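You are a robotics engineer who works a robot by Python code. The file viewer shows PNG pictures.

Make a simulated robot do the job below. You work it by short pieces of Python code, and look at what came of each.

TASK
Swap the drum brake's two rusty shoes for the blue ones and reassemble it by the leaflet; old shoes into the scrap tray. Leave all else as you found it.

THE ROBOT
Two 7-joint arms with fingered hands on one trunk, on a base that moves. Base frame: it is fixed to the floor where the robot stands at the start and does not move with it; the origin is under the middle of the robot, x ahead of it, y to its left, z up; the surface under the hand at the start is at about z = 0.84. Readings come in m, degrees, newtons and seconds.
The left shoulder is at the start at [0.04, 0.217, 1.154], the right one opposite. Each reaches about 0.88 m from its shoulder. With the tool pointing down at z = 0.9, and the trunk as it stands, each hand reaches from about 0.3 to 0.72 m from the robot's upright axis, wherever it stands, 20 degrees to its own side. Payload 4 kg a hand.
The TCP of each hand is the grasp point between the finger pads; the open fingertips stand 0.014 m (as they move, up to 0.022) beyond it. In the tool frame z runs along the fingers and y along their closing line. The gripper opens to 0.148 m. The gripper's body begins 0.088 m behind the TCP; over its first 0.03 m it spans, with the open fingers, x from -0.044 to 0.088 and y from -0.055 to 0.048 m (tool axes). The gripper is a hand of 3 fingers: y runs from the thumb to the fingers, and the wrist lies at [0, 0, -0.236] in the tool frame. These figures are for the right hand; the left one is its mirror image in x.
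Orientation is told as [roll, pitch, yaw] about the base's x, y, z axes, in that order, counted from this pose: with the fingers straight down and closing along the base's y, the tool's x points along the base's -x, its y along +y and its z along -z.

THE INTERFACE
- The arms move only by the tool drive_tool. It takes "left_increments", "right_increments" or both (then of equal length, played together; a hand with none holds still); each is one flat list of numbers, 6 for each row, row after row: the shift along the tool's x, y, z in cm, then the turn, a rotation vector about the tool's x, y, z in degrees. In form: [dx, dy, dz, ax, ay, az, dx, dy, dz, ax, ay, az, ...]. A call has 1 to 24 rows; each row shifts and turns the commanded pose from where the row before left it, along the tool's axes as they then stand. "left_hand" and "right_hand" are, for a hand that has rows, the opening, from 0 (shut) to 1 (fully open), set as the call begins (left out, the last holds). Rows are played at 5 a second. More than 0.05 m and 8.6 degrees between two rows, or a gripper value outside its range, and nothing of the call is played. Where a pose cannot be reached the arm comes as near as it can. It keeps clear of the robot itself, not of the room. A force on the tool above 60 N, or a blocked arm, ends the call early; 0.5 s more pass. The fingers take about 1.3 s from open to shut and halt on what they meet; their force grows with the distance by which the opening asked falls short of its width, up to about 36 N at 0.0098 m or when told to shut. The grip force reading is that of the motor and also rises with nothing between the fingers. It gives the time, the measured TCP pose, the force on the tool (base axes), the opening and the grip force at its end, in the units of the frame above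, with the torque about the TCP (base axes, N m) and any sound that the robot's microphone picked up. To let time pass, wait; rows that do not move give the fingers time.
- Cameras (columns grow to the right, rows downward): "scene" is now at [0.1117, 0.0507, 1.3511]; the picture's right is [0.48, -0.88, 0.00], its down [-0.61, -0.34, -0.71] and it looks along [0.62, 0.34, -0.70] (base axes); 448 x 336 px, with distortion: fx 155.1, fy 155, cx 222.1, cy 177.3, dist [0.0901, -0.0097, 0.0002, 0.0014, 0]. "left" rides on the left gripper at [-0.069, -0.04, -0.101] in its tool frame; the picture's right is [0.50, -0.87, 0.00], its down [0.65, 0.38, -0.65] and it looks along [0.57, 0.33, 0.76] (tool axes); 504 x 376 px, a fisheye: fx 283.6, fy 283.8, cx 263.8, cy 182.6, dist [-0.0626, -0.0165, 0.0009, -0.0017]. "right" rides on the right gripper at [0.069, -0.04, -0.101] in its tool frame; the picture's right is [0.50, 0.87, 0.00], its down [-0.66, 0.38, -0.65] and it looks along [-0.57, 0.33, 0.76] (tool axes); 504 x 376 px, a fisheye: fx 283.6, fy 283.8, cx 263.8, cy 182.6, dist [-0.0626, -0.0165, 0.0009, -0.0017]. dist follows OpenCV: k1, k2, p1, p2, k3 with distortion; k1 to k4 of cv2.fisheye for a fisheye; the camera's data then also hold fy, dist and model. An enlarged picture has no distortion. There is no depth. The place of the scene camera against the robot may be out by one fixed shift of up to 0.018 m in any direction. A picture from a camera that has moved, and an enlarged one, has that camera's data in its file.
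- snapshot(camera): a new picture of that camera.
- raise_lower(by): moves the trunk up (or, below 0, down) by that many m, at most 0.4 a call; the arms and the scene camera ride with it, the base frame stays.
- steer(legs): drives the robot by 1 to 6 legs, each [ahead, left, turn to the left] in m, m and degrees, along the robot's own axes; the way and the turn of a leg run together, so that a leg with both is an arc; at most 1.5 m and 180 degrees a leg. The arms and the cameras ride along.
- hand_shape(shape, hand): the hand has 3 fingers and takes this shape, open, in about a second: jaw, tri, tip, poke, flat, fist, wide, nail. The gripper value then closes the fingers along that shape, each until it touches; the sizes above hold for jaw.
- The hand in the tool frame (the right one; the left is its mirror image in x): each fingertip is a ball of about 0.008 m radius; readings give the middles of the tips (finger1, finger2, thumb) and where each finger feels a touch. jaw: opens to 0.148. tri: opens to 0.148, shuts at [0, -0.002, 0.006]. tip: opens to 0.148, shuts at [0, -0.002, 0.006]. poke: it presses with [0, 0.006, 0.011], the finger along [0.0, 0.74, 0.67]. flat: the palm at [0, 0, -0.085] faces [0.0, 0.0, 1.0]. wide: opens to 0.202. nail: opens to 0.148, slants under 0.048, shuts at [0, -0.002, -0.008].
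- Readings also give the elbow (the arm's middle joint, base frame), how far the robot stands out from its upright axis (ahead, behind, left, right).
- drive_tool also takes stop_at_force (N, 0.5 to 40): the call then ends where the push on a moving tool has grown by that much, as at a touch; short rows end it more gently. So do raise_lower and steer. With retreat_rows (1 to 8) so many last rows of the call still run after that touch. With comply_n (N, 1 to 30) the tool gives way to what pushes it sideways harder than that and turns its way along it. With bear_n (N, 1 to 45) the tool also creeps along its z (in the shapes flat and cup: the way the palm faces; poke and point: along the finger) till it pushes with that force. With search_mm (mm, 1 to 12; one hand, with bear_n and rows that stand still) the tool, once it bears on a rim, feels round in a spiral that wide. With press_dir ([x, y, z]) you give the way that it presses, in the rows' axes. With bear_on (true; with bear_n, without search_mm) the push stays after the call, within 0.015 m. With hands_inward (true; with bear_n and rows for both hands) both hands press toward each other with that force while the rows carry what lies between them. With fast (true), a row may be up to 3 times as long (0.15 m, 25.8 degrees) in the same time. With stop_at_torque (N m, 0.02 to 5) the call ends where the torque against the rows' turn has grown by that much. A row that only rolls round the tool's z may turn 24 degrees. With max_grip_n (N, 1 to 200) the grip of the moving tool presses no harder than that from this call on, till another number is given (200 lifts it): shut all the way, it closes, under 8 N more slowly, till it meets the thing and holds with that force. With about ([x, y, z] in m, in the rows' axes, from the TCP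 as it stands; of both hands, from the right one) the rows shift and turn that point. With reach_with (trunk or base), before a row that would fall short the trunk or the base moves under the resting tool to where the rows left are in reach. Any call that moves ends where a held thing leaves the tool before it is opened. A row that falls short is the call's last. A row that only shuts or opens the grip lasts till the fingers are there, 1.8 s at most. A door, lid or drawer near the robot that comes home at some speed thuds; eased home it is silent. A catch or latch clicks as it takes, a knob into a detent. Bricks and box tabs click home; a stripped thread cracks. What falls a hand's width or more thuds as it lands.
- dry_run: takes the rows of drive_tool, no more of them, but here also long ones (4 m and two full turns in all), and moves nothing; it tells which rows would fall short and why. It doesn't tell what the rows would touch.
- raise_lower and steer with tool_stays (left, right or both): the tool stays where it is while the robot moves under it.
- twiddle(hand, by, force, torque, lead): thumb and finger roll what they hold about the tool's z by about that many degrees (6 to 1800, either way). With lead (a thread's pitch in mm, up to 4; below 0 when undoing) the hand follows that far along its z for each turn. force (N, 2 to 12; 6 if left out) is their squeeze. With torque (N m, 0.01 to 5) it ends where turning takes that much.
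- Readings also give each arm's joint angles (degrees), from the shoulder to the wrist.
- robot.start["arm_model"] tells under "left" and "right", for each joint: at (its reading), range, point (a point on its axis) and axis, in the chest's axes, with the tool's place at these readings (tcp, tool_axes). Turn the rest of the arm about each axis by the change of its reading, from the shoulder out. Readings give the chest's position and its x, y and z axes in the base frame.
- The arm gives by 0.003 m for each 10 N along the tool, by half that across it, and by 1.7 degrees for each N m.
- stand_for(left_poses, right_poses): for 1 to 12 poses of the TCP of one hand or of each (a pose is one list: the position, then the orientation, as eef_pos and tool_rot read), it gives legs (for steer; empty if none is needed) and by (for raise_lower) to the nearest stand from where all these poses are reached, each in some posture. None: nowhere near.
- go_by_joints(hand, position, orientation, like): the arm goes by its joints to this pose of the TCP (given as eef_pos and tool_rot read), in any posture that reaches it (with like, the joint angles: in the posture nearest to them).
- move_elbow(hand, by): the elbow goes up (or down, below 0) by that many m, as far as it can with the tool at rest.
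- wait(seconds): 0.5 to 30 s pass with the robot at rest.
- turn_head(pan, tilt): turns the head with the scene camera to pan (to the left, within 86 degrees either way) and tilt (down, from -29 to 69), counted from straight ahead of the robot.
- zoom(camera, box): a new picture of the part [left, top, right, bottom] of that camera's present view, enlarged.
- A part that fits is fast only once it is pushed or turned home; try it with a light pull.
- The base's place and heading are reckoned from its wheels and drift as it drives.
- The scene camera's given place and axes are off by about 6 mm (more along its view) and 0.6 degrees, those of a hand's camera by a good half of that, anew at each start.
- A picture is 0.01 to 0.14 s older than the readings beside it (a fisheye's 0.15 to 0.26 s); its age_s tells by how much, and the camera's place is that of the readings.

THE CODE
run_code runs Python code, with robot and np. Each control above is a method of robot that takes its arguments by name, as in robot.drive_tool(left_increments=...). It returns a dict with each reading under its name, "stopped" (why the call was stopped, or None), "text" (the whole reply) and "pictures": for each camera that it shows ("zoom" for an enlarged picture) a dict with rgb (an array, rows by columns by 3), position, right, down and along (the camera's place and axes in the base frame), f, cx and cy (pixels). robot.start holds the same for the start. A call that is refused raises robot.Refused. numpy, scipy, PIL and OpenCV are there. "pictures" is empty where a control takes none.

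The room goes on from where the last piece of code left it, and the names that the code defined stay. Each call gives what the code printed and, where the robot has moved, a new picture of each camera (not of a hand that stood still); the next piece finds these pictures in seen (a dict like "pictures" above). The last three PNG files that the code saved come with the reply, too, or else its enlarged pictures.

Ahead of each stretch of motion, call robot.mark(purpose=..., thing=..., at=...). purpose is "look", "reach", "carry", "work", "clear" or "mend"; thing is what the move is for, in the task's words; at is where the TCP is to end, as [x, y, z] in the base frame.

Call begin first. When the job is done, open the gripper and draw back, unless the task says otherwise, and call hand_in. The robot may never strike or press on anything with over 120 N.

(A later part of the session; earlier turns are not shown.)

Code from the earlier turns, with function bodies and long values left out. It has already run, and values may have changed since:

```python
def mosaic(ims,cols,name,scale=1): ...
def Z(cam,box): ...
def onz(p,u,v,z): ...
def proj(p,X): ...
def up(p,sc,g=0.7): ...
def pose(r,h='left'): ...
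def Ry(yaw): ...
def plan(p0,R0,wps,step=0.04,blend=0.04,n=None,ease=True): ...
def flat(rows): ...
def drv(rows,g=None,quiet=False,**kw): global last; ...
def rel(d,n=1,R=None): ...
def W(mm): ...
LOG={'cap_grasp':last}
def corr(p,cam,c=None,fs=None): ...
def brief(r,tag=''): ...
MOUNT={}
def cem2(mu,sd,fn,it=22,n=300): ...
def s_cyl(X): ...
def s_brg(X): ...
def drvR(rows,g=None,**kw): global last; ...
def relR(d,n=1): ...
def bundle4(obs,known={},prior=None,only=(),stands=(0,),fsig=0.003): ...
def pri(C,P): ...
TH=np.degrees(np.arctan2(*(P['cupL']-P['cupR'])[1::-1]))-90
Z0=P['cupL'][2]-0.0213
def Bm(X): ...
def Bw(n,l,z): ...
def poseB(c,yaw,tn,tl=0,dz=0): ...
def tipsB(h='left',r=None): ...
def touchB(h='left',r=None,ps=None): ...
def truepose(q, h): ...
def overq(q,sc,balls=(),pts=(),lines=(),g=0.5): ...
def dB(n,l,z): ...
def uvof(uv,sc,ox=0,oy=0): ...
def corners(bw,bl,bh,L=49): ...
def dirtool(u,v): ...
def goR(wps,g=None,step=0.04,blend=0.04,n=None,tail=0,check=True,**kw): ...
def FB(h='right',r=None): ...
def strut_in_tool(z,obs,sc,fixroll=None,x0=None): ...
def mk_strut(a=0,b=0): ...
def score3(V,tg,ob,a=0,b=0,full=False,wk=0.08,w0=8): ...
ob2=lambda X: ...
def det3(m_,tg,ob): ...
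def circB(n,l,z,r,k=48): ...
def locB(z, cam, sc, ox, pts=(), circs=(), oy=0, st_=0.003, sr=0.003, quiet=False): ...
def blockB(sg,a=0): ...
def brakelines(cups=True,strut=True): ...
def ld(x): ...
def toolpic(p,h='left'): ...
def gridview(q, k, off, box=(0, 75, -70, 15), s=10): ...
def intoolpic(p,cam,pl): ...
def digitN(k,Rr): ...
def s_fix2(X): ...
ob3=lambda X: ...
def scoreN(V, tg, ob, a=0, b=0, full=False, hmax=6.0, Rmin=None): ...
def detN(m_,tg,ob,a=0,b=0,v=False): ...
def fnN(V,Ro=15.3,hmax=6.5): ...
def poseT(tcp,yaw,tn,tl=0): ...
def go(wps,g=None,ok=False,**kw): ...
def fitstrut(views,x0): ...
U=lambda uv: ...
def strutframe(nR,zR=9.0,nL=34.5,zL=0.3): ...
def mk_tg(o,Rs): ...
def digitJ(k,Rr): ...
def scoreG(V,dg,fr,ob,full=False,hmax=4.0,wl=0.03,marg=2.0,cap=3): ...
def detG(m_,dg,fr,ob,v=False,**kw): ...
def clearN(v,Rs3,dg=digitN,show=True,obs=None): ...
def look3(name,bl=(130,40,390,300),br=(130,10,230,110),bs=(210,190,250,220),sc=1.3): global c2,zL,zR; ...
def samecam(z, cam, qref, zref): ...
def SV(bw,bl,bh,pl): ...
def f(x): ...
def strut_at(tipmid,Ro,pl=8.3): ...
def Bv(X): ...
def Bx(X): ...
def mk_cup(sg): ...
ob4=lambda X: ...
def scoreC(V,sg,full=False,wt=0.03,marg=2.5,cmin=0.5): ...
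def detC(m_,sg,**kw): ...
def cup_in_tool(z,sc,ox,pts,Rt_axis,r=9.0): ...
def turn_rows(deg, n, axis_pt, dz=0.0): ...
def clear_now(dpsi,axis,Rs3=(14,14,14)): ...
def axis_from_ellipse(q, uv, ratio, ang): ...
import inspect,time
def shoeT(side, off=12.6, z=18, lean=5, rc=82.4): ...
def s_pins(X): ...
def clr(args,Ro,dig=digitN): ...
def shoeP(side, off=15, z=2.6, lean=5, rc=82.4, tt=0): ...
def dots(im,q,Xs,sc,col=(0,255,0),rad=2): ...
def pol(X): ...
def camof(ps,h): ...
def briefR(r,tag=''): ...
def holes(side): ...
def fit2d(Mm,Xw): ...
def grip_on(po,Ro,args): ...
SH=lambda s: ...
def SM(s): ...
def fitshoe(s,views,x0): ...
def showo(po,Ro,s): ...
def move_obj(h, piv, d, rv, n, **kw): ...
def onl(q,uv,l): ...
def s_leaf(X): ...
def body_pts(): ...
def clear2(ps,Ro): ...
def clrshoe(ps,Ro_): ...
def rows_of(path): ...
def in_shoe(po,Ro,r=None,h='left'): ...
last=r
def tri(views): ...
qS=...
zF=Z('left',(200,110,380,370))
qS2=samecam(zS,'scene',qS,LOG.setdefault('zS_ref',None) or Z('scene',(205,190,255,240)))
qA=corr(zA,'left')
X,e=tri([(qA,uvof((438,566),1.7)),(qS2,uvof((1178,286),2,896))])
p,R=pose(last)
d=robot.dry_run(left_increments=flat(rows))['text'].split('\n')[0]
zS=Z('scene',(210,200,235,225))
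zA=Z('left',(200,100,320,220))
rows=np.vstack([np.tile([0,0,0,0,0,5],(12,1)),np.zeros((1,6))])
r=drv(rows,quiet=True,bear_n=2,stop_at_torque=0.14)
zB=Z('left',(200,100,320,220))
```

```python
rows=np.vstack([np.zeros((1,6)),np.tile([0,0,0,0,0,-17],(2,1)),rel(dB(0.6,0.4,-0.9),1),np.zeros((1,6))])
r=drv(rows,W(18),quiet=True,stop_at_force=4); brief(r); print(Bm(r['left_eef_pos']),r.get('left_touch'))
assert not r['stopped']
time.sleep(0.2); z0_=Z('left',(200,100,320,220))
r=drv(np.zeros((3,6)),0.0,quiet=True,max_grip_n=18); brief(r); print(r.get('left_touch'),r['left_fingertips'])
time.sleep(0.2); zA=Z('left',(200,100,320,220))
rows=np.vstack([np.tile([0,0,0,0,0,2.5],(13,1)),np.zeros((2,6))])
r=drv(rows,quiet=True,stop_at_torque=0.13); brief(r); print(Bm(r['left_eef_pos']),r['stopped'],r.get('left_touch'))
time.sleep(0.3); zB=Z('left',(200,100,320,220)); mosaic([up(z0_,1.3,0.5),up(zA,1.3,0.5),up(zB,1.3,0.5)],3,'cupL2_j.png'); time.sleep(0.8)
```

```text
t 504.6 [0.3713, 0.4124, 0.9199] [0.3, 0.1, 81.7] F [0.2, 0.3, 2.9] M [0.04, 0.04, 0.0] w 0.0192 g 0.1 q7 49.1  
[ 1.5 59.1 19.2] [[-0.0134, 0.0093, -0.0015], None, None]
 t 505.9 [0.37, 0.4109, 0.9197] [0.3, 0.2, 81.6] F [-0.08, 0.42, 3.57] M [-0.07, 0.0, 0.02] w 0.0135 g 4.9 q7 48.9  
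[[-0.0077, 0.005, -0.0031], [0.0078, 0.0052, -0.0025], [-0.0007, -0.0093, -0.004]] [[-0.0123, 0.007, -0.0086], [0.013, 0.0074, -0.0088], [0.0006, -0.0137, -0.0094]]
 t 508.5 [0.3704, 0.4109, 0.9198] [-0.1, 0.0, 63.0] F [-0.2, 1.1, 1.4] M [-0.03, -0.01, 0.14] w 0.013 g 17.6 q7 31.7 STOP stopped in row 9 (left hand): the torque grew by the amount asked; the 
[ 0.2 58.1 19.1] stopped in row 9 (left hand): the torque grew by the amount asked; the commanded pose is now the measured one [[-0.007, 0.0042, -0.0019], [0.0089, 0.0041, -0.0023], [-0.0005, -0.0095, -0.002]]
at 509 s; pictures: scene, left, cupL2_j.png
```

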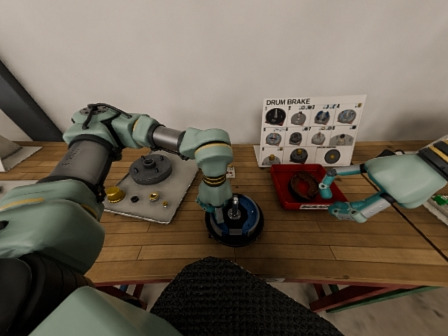

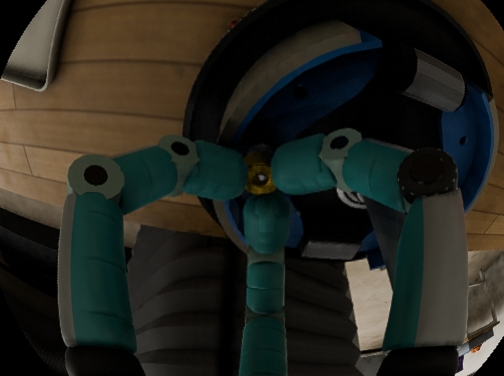

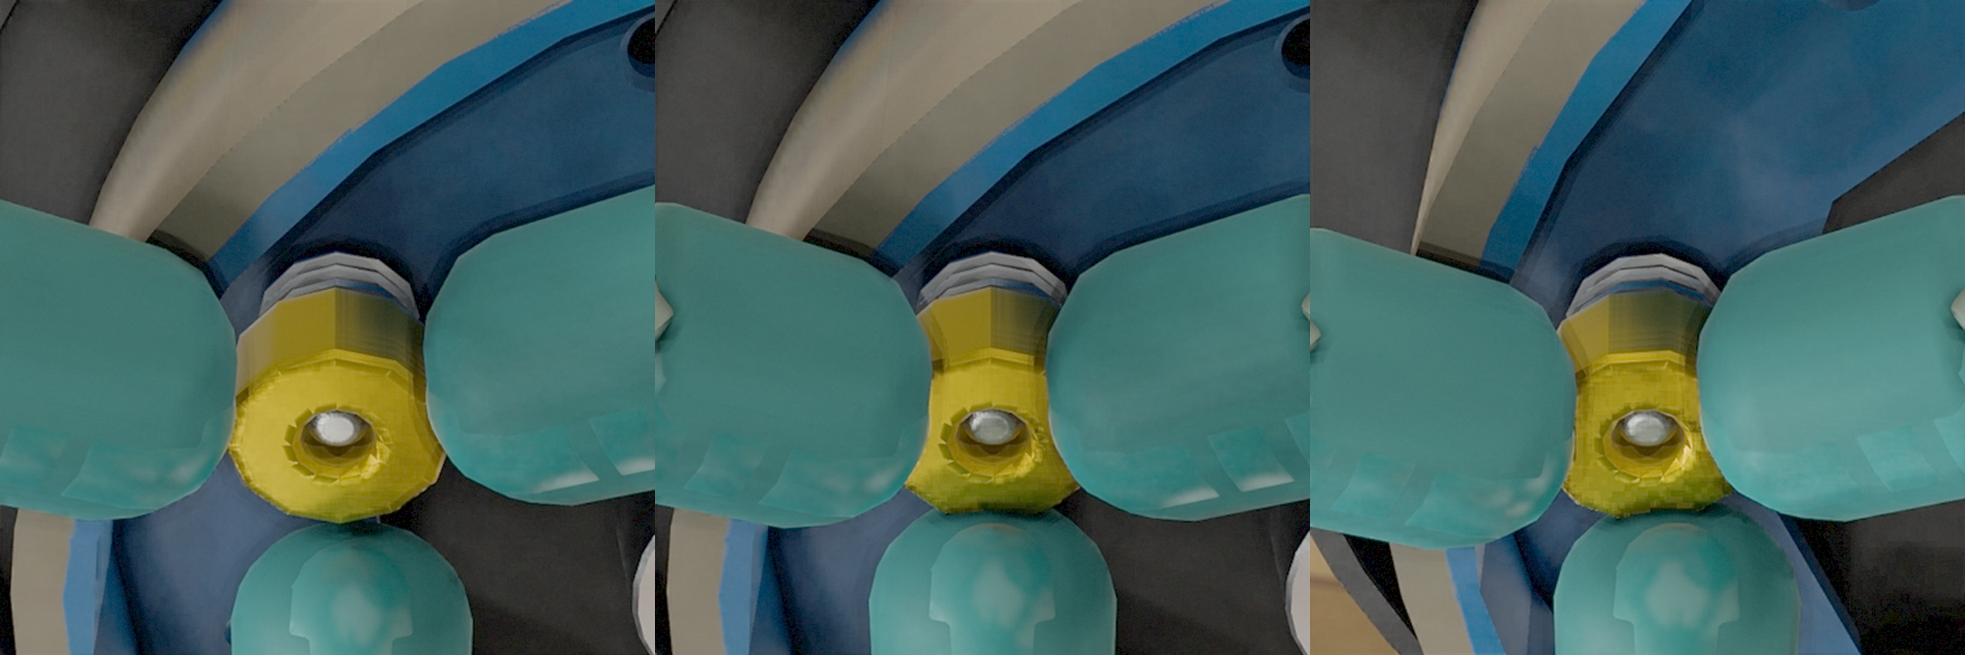

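```python
r=drv(np.vstack([np.tile([0,0,-0.08,0,0,-1.5],(4,1)),np.zeros((2,6))]),quiet=True,stop_at_force=6); brief(r); print(Bm(r['left_eef_pos']),r['stopped'],r.get('left_touch'),r['left_fingertips'])
time.sleep(0.3); zB=Z('left',(200,100,320,220)); mosaic([up(zB,1.3,0.5)],1,'cupL2_k.png'); time.sleep(0.5)
```

```text
t 510.1 [0.3697, 0.4106, 0.9201] [0.1, 0.2, 67.7] F [-1.1, 0.3, 0.1] M [-0.01, 0.01, 0.15] w 0.0118 g 17.8 q7 36.2 STOP stopped in row 5 (left hand): the force on the tool changed by as much 
[-0.6 58.  19.4] stopped in row 5 (left hand): the force on the tool changed by as much as was asked; the commanded pose now lies on the row's line, as far along as the tool got [[-0.0081, 0.0035, -0.0018], [0.008, 0.0041, -0.0006], [0.0003, -0.009, -0.002]] [[-0.0107, 0.0084, -0.0078], [0.0131, 0.0068, -0.0073], [0.0002, -0.0137, -0.0079]]
at 510 s; pictures: scene, left, cupL2_k.png
```

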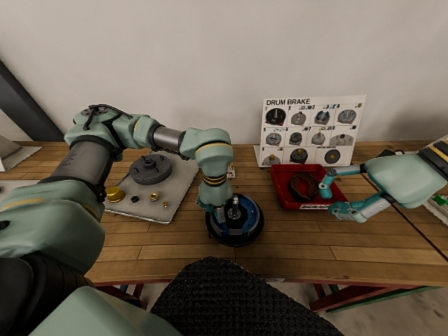

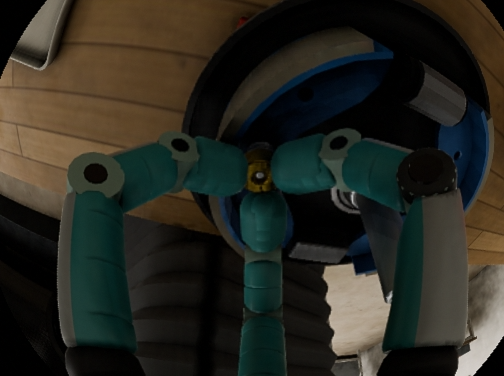

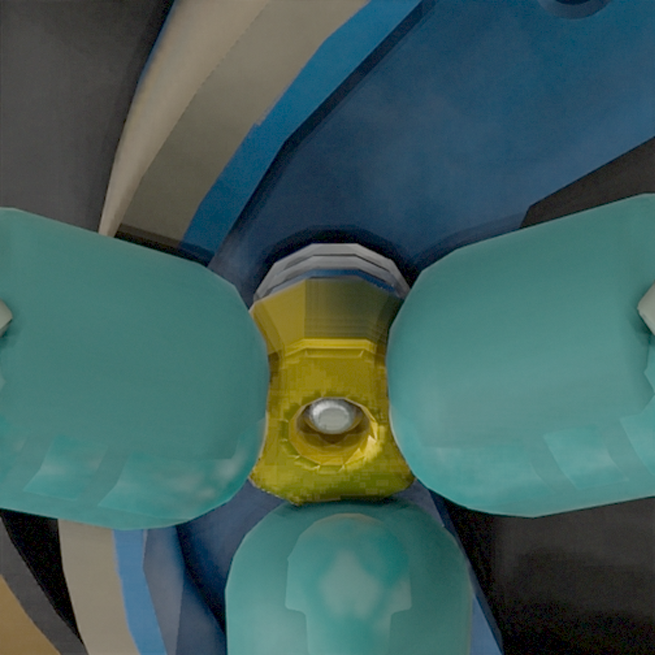

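```python
p,R=pose(last); RcR=Ry(34+TH)
q=corr(LOG['cupR_pic'],'left'); print(onz(q,*uvof((356,359),1.5),0.8606))
pc=np.append(onz(q,*uvof((356,359),1.5),0.8606)[:2]+[-0.0003,-0.0006],0.871)
robot.mark(purpose='reach',thing='right hold-down cup',at=[float(pc[0]),float(pc[1]),0.857])
wps=[(p+[0,0,0.018],R),(Bw(25,140,42),RcR),(pc+[0,-0.012,0.035],RcR),(pc,RcR)]
rows=np.vstack([np.zeros((1,6)),plan(p,R,wps,0.03,0.012),np.zeros((2,6))]); d=robot.dry_run(left_increments=flat(rows))['text'].split('\n')[0]; assert 'every row' in d,d
r=drv(rows,W(22),quiet=True); brief(r); print(len(rows),r['left_joint angles'])
time.sleep(0.3); zA=Z('left',(190,70,340,220)); zS=Z('scene',(205,190,265,240)); mosaic([up(zA,1.8,0.6),up(zS,2,0.5)],2,'cupR2_a.png'); time.sleep(0.8)
```

```text
[0.3733 0.624  0.8606]
 t 514.5 [0.3754, 0.6229, 0.8724] [0.2, -0.1, 54.7] F [0.02, -0.15, -0.11] M [0.0, 0.0, -0.02] w 0.0227 g 0.0 q7 -13.0  
14 [87.5, 83.4, -96.9, 127.8, -126.9, 99.7, -13.0]
at 514 s; pictures: scene, left, cupR2_a.png
```

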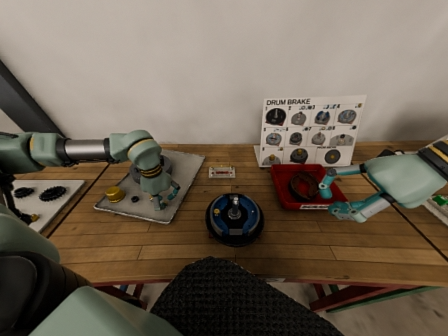

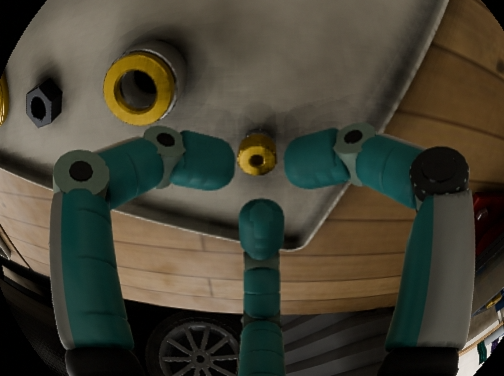

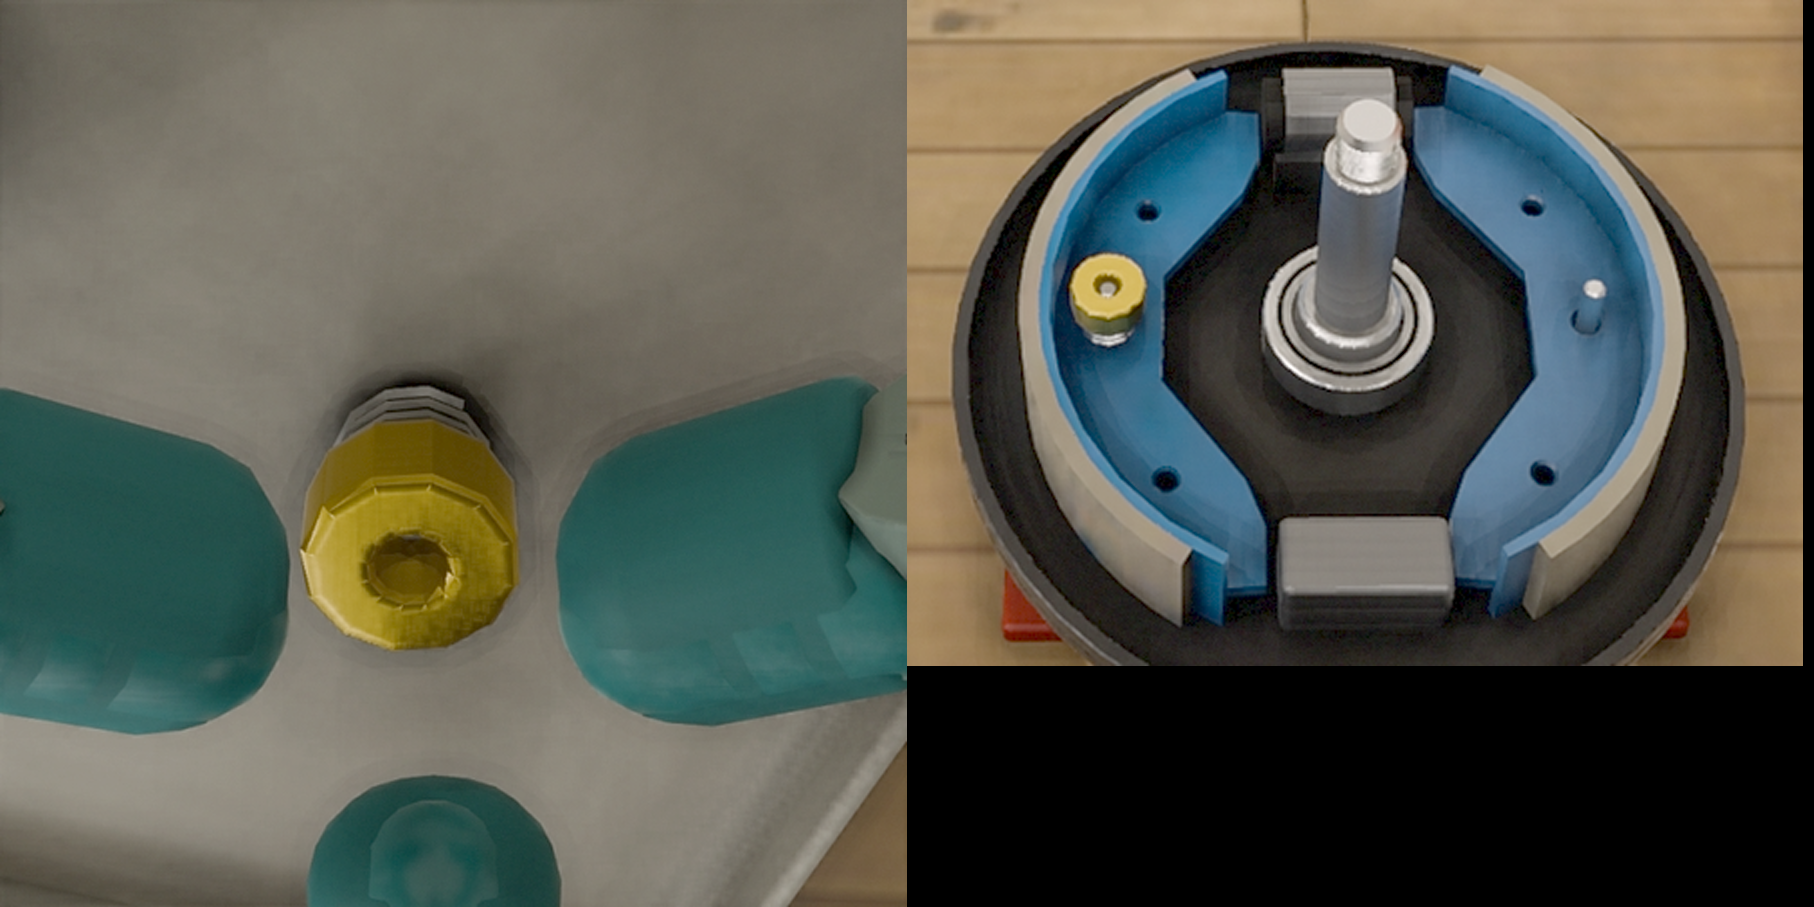

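```python
q=corr(zA,'left'); X=onz(q,*uvof((410,563),1.8),0.8606); p,R=pose(last); print(X,p,zA['position'],p+R@MOUNT['left'][0])
e_=(np.array(zA['position'])-(p+R@MOUNT['left'][0]))
d_=np.append((X-p-0.5*e_)[:2],-0.0143); print(d_)
r=drv(np.vstack([rel(d_*[1,1,0.6],2),rel([0,0,d_[2]*0.4],2),np.zeros((1,6))]),quiet=True,stop_at_force=2.5); brief(r); assert not r['stopped']
r=drv(np.zeros((3,6)),0.0,quiet=True,max_grip_n=10); brief(r); print(r['left_fingertips'],r.get('left_touch')); LOG['cupR2_grasp']=r
time.sleep(0.3); zB=Z('left',(210,120,310,220)); mosaic([up(LOG['cup_inhand_pic'],1.2,0.6),up(zB,1.2,0.6)],2,'cupR2_b.png'); time.sleep(0.5)
```

```text
[0.3733 0.6227 0.8606] [0.3754 0.6229 0.8724] [0.4465 0.6541 0.9712] [0.4477 0.6557 0.973 ]
[-0.0015  0.0005 -0.0143]
 t 515.7 [0.3729, 0.6246, 0.8563] [0.2, -0.1, 54.7] F [-0.8, 0.5, -0.5] M [0.01, 0.0, 0.03] w 0.0227 g 0.1 q7 -11.7  
 t 517.0 [0.3729, 0.6245, 0.8568] [0.2, -0.1, 54.7] F [0.21, 0.18, 0.97] M [-0.02, 0.0, 0.01] w 0.0134 g 4.6 q7 -11.7  
[[-0.0135, 0.0062, -0.0084], [0.0127, 0.008, -0.009], [0.0006, -0.0138, -0.0095]] [[-0.0088, 0.0048, -0.004], [0.0081, 0.0047, -0.0043], [0.0006, -0.0083, -0.0036]]
at 517 s; pictures: scene, left, cupR2_b.png
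```

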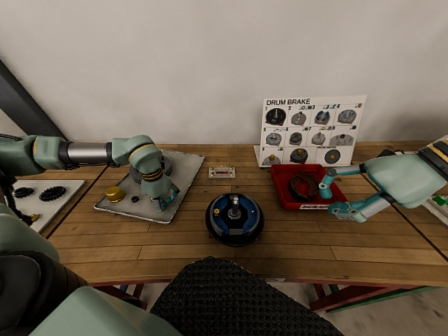

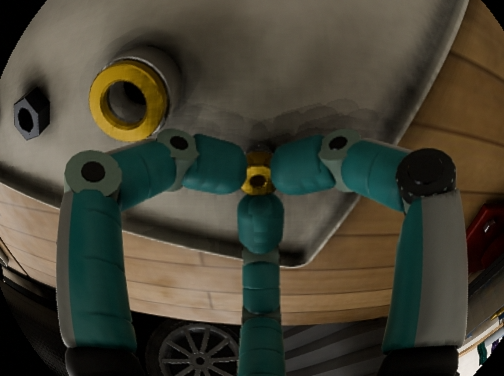

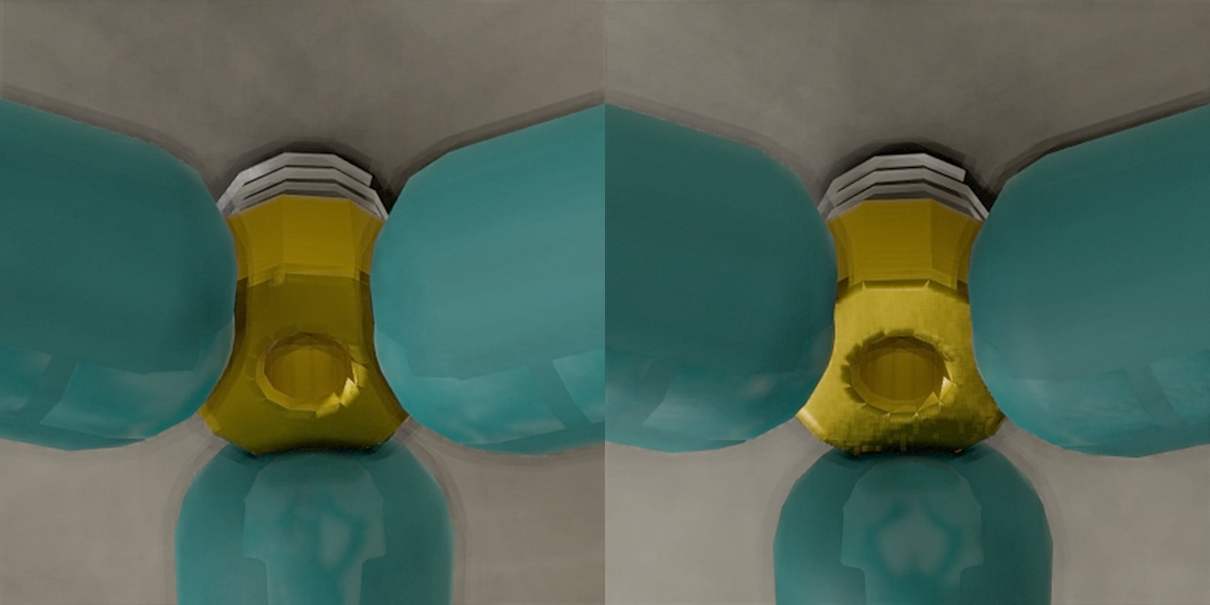

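```python
p,R=pose(last); pH=Bw(-0.8,-57.6,37)
robot.mark(purpose='carry',thing='right hold-down cup',at=[float(x) for x in Bw(0,-58,18.5)])
wps=[(p+[0.004,-0.006,0.055],R),(Bw(100,110,56),RcR),(Bw(92,-62,56),RcR),(Bw(8,-62,46),RcR),(pH,RcR)]
rows=np.vstack([rel([0,0,0.003],1),plan(p+[0,0,0.003],R,wps,0.036,0.03),np.zeros((2,6))]); d=robot.dry_run(left_increments=flat(rows))['text'].split('\n')[0]; print(len(rows),d); assert 'every row' in d
r=drv(rows,quiet=True); brief(r); print(r['left_joint angles'],Bm(r['left_eef_pos']),r.get('left_touch'))
time.sleep(0.3); zA=Z('left',(110,40,340,240)); zS=Z('scene',(215,190,265,240)); zR=Z('right',(160,20,230,100)); mosaic([up(zA,2.4,0.5)],1,'cupR2_c.png'); mosaic([up(zS,2,0.5),up(zR,1.8,0.5)],2,'cupR2_d.png'); time.sleep(0.8)
```

```text
18 every row is in reach
 t 521.4 [0.4094, 0.3017, 0.939] [-0.3, 0.2, 54.7] F [-0.2, 0.2, -0.1] M [-0.03, -0.01, 0.01] w 0.0119 g 7.1 q7 25.1  
[91.4, 29.6, -87.0, 118.8, -124.5, 112.9, 25.1] [ -2.3 -57.9  38.3] [[-0.0073, 0.005, -0.0012], [0.0077, 0.0036, -0.0014], [0.0013, -0.009, -0.0026]]
at 521 s; pictures: scene, left, cupR2_c.png, cupR2_d.png
```

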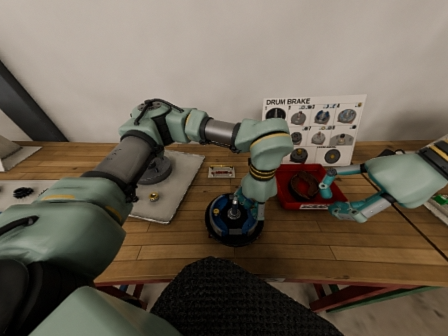

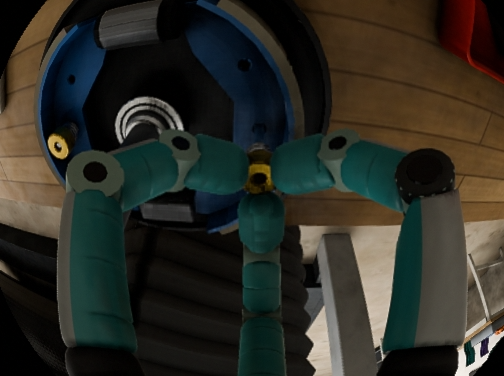

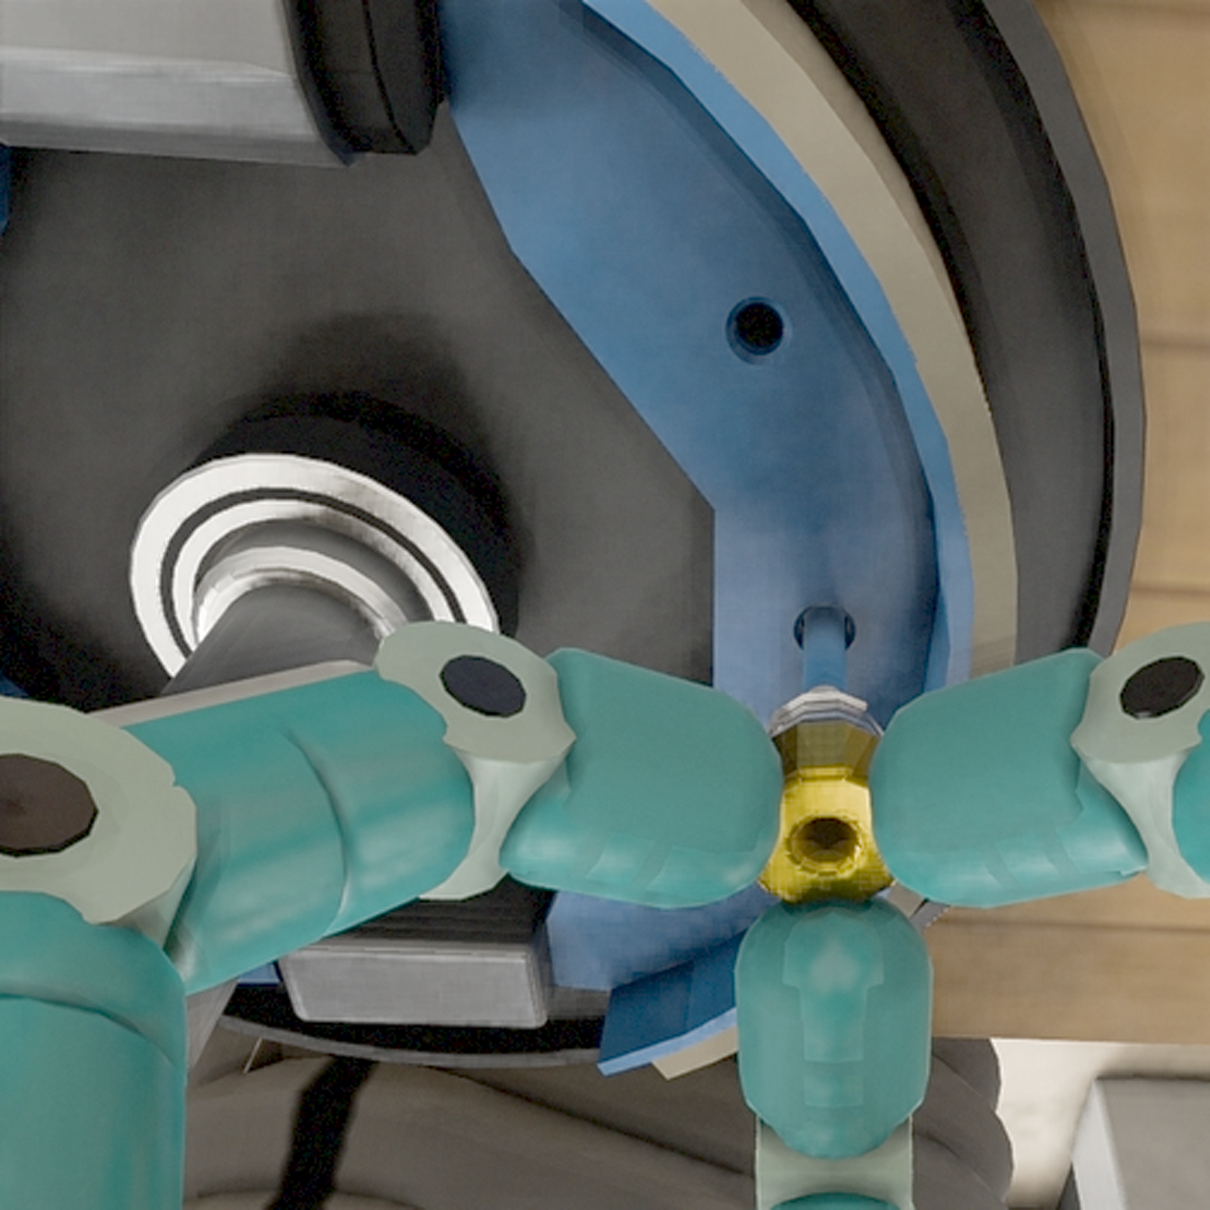

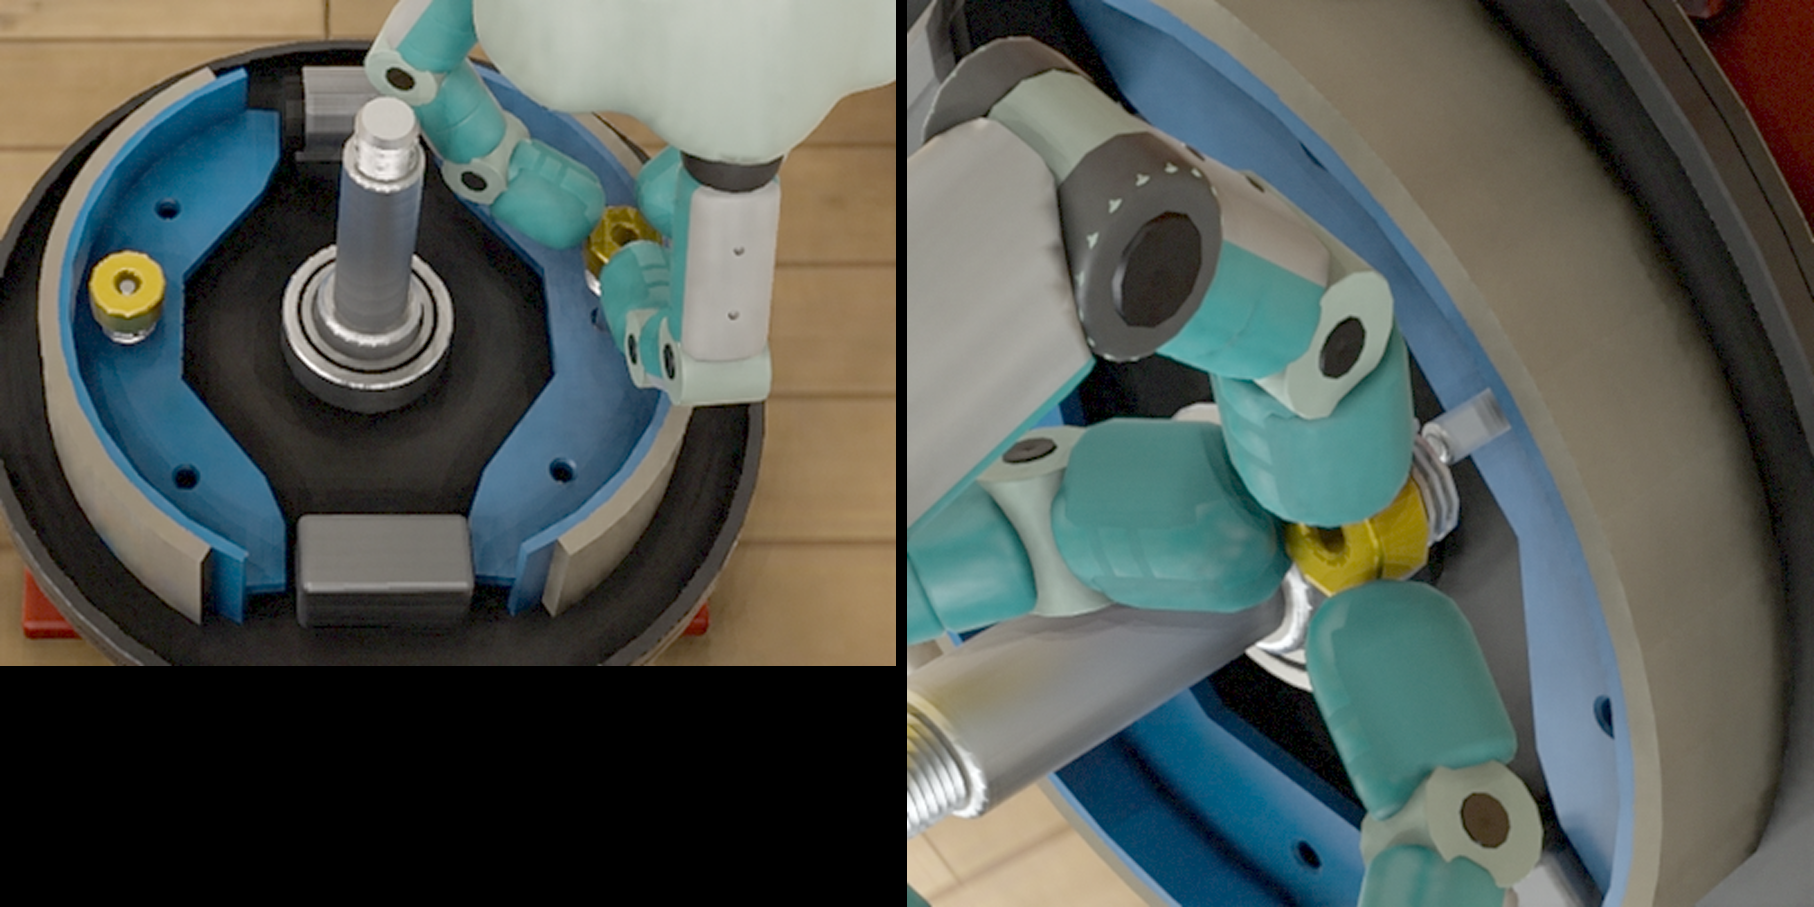

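```python
qS=locB(zS,'scene',2,0,pts=[((0,58,19),(128,288)),((0,0,84.3),(387,118))],circs=[((0,0,8.1,20.7),[(281,319),(454,319),(368,389),(309,367),(428,367),(428,269)])])
qA=locB(zA,'left',2.4,0,pts=[((0,-58,2.7),(826,630))],circs=[((0,0,8.1,20.7),[(255,453),(130,570),(165,668),(165,490),(380,487),(460,560),(497,620)])])
qRr=locB(zR,'right',1.8,907,pts=[((0,-58,19),(1437,446))],st_=0.001,sr=0.001)
print(Bm(truepose(qA,'left')[0]))
X,e=tri([(qA,uvof((826,847),2.4)),(qS,uvof((624,236),2)),(qRr,uvof((1332,541),1.8,907))]); print('top',Bm(X),e)
X2,e=tri([(qA,uvof((826,847),2.4)),(qRr,uvof((1332,541),1.8,907))]); print('top',Bm(X2),e)
print((proj(qA,[X-[0,0,0.0186],Bw(0,-58,19)])+.5)*2.4,(proj(qRr,[X-[0,0,0.0186],Bw(0,-58,19)])+.5)*1.8+[907,0])
```

```text
cam shift (brake mm) [-0.8  0.4  0.4] rot [ 0.04  0.02 -0.05] res [-0.9  0.4 -0.4  0.6 -0.4 -0.8 -0.3 -0.4  0.8  1.3]
   cam shift (brake mm) [ 0.  -1.3  0.7] rot [-0.03 -0.1   0.03] res [-1.6  1.  -1.2  0.8  0.9  0.3  0.6  2.8  0.6]
   cam shift (brake mm) [ 1.5 -0.1 -0. ] rot [ 0.02 -0.01 -0.  ] res [-0.1 -0.3]
[ -0.9 -58.8  37.8]
top [ -2.  -58.1  41. ] [0.43, 1.05, 1.0]
top [ -2.7 -58.4  40.4] [0.37, 0.37]
[[822.627  739.8179]
 [822.6513 707.4185]] [[1429.1534  472.7821]
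 [1437.2521  446.0322]]
at 521 s; pictures: none, as the robot has not moved
```

```python
rows=np.vstack([rel(dB(2.2,0.2,-2.5),2),rel([0,0,-0.010],5),rel([0,0,-0.007],5)])
r=drv(rows,quiet=True,stop_at_force=2.0); brief(r); print(Bm(r['left_eef_pos']),r['stopped'],r.get('left_touch'))
time.sleep(0.3); zA=Z('left',(200,100,320,220))
zt=Bm(r['left_eef_pos'])[2]
if r['stopped'] and zt<22.5:
    robot.mark(purpose='work',thing='right hold-down cup',at=[float(x) for x in Bw(0,-58,18.5)])
    rows=np.vstack([np.zeros((1,6)),np.tile([0,0,0,0,0,8.4],(8,1)),np.zeros((1,6))])
    d=robot.dry_run(left_increments=flat(rows))['text'].split('\n')[0]; assert 'every row' in d,d
    r=drv(rows,quiet=True,bear_n=3,stop_at_torque=0.15); brief(r); print(Bm(r['left_eef_pos']),r['stopped'],r.get('left_touch'))
time.sleep(0.3); zB=Z('left',(200,100,320,220)); zR=Z('right',(170,35,220,85)); mosaic([up(zA,1.3,0.5),up(zB,1.3,0.5),up(zR,1.3,0.5)],3,'cupR2_e.png'); time.sleep(0.8)
```

```text
t 523.9 [0.4122, 0.303, 0.9249] [-0.2, 0.2, 54.7] F [-0.3, -0.9, 1.0] M [0.01, -0.02, -0.02] w 0.0121 g 8.5 q7 25.3 STOP stopped in row 10 (left hand): the force on the tool changed by as muc 
[  0.7 -57.7  24.2] stopped in row 10 (left hand): the force on the tool changed by as much as was asked; the commanded pose now lies on the row's line, as far along as the tool got [[-0.0073, 0.0058, -0.0006], [0.0076, 0.0056, -0.0012], [0.0006, -0.0094, -0.0019]]
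at 524 s; pictures: scene, left, cupR2_e.png
```

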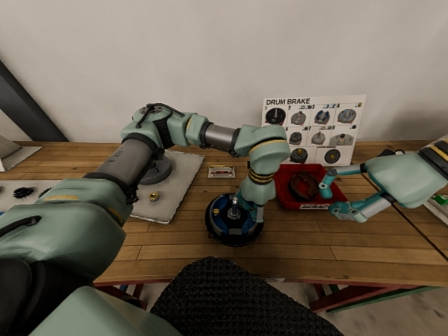

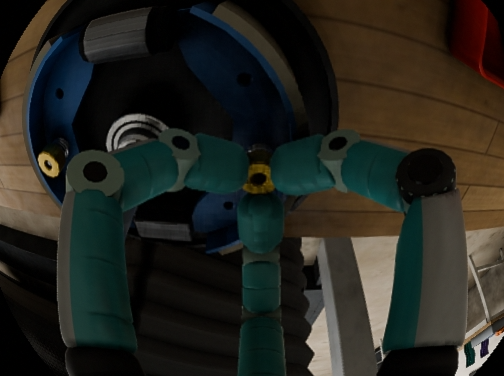

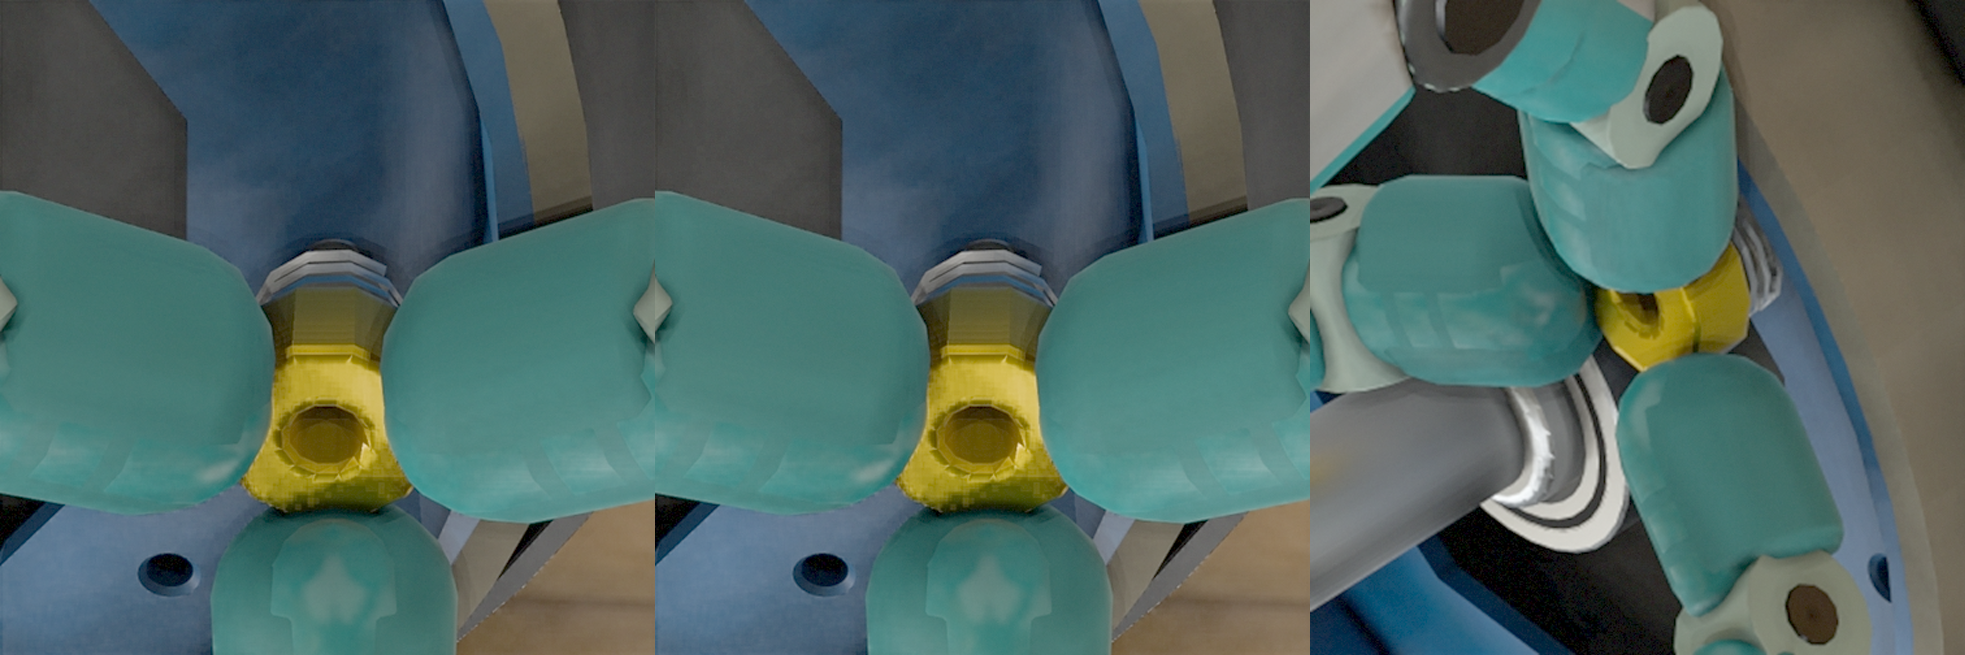

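```python
rows=np.vstack([rel(dB(-0.4,-0.7,0),1),rel([0,0,-0.0055],5)])
r=drv(rows,quiet=True,stop_at_force=3.0); brief(r); print(Bm(r['left_eef_pos']),r['stopped'],r.get('left_touch'))
time.sleep(0.3); zB=Z('left',(200,100,320,220)); zR=Z('right',(170,35,220,85)); mosaic([up(zB,1.5,0.5),up(zR,1.5,0.5)],2,'cupR2_f.png'); time.sleep(0.8)
```

```text
t 525.8 [0.4111, 0.3016, 0.9217] [-0.3, 0.2, 54.7] F [0.1, -0.1, 0.2] M [-0.01, 0.01, -0.03] w 0.0119 g 8.4 q7 25.6 STOP stopped in row 6 (left hand): the force on the tool changed by as much 
[ -0.8 -58.6  21. ] stopped in row 6 (left hand): the force on the tool changed by as much as was asked; the commanded pose now lies on the row's line, as far along as the tool got [[-0.0069, 0.0044, -0.0014], [0.0076, 0.005, -0.0018], [0.0006, -0.0081, -0.0016]]
at 526 s; pictures: scene, left, cupR2_f.png
```

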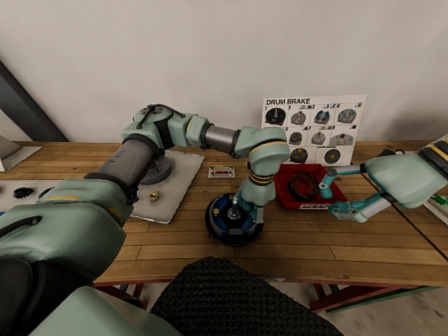

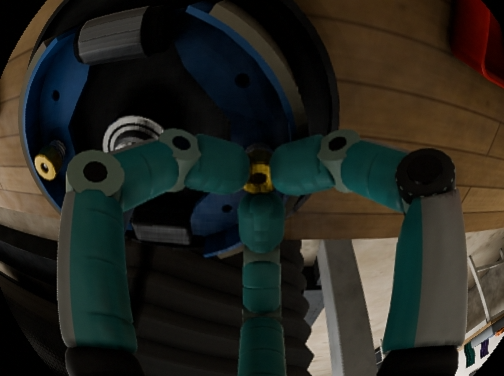

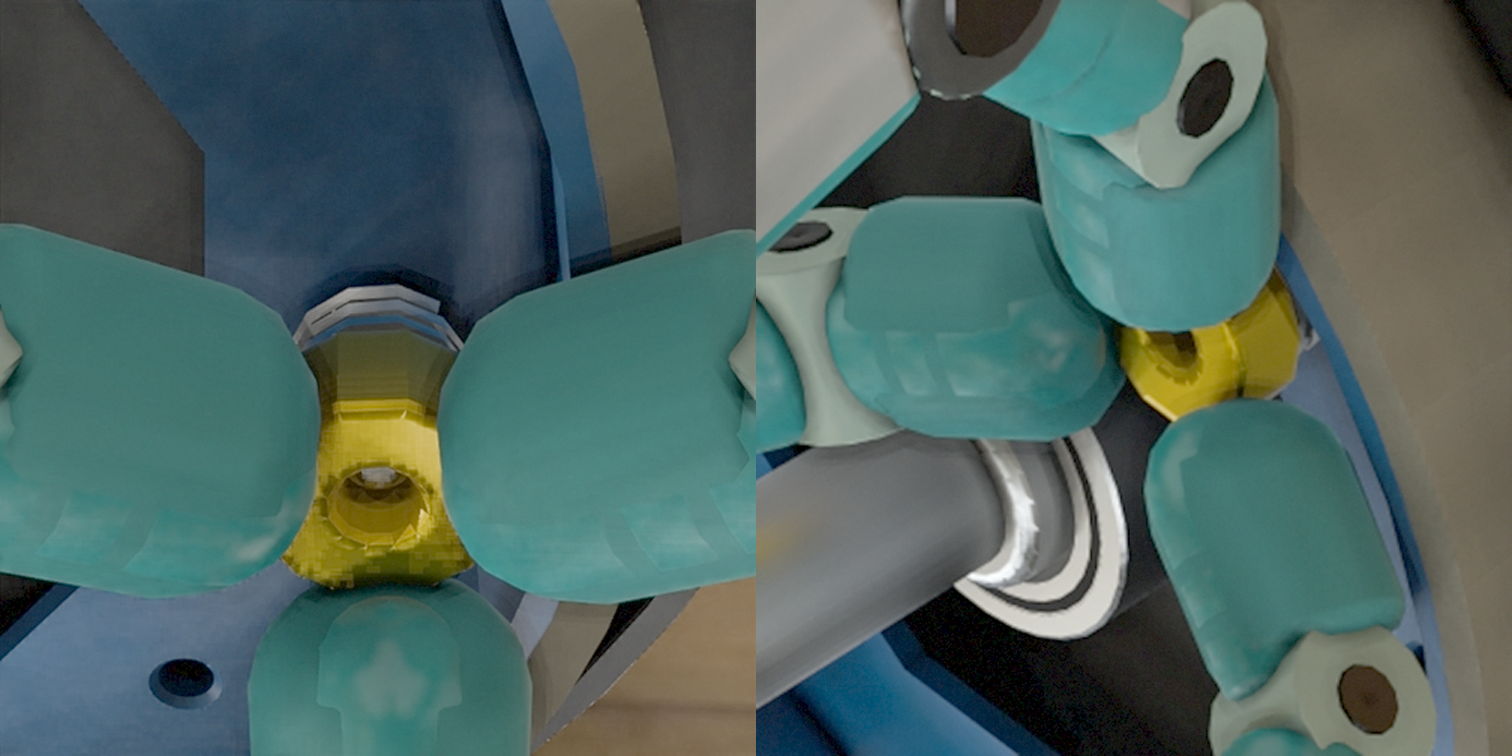

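```python
robot.mark(purpose='work',thing='right hold-down cup',at=[float(x) for x in Bw(0,-58,18.5)])
rows=np.vstack([np.zeros((1,6)),np.tile([0,0,0,0,0,8.4],(8,1)),np.zeros((1,6))])
d=robot.dry_run(left_increments=flat(rows))['text'].split('\n')[0]; assert 'every row' in d,d
r=drv(rows,quiet=True,bear_n=3,stop_at_torque=0.15); brief(r); print(Bm(r['left_eef_pos']),r['stopped'],r.get('left_touch'))
assert not r['stopped']
time.sleep(0.3); z0_=Z('left',(200,100,320,220))
zt=Bm(r['left_eef_pos'])[2]
rows=np.vstack([np.zeros((1,6)),np.tile([0,0,0,0,0,-21],(3,1)),rel([0,0,-0.0008],1),np.zeros((1,6))])
r=drv(rows,W(18),quiet=True,stop_at_force=4); brief(r); print(Bm(r['left_eef_pos']),r.get('left_touch'))
assert not r['stopped']
r=drv(np.zeros((3,6)),0.0,quiet=True,max_grip_n=18); brief(r); print(r.get('left_touch'))
time.sleep(0.2); zA=Z('left',(200,100,320,220))
rows=np.vstack([np.tile([0,0,-0.0,0,0,3.5],(18,1)),np.zeros((1,6))])
r=drv(rows,quiet=True,stop_at_torque=0.13); brief(r); print(Bm(r['left_eef_pos']),r['stopped'],r.get('left_touch'))
time.sleep(0.3); zB=Z('left',(200,100,320,220)); mosaic([up(z0_,1.3,0.5),up(zA,1.3,0.5),up(zB,1.3,0.5)],3,'cupR2_g.png'); time.sleep(0.8)
```

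```text
t 528.2 [0.4128, 0.3023, 0.9203] [0.1, 0.2, -12.6] F [-2.0, -1.6, 2.9] M [-0.02, 0.02, 0.03] w 0.0124 g 9.5 q7 -36.9  
[  1.1 -58.5  19.6] None [[-0.0074, 0.0041, -0.0015], [0.0092, 0.0043, -0.001], [0.0013, -0.009, -0.0019]]
 t 530.1 [0.4121, 0.3022, 0.9191] [-0.3, 0.1, 50.8] F [0.4, 0.8, 1.4] M [0.02, -0.01, -0.02] w 0.0192 g 0.0 q7 22.6  
[  0.4 -58.4  18.4] [None, None, [-0.0004, -0.0169, -0.0014]]
 t 531.3 [0.4126, 0.303, 0.9202] [-0.2, 0.1, 50.5] F [-0.16, 0.34, 2.55] M [0.04, 0.0, 0.01] w 0.0127 g 5.3 q7 22.4  
[[-0.0082, 0.0046, -0.003], [0.0093, 0.004, -0.0034], [-0.0006, -0.0079, -0.0029]]
 t 535.5 [0.4113, 0.3014, 0.9196] [0.2, -0.1, -4.0] F [-0.7, -0.6, 0.2] M [0.01, 0.03, 0.15] w 0.0112 g 17.7 q7 -28.2 STOP stopped in row 17 (left hand): the torque grew by the amount asked; th 
[ -0.7 -58.8  18.9] stopped in row 17 (left hand): the torque grew by the amount asked; the commanded pose is now the measured one [[-0.0077, 0.0045, -0.0011], [0.0089, 0.0053, -0.0001], [0.0013, -0.0077, -0.001]]
at 535 s; pictures: scene, left, cupR2_g.png
```

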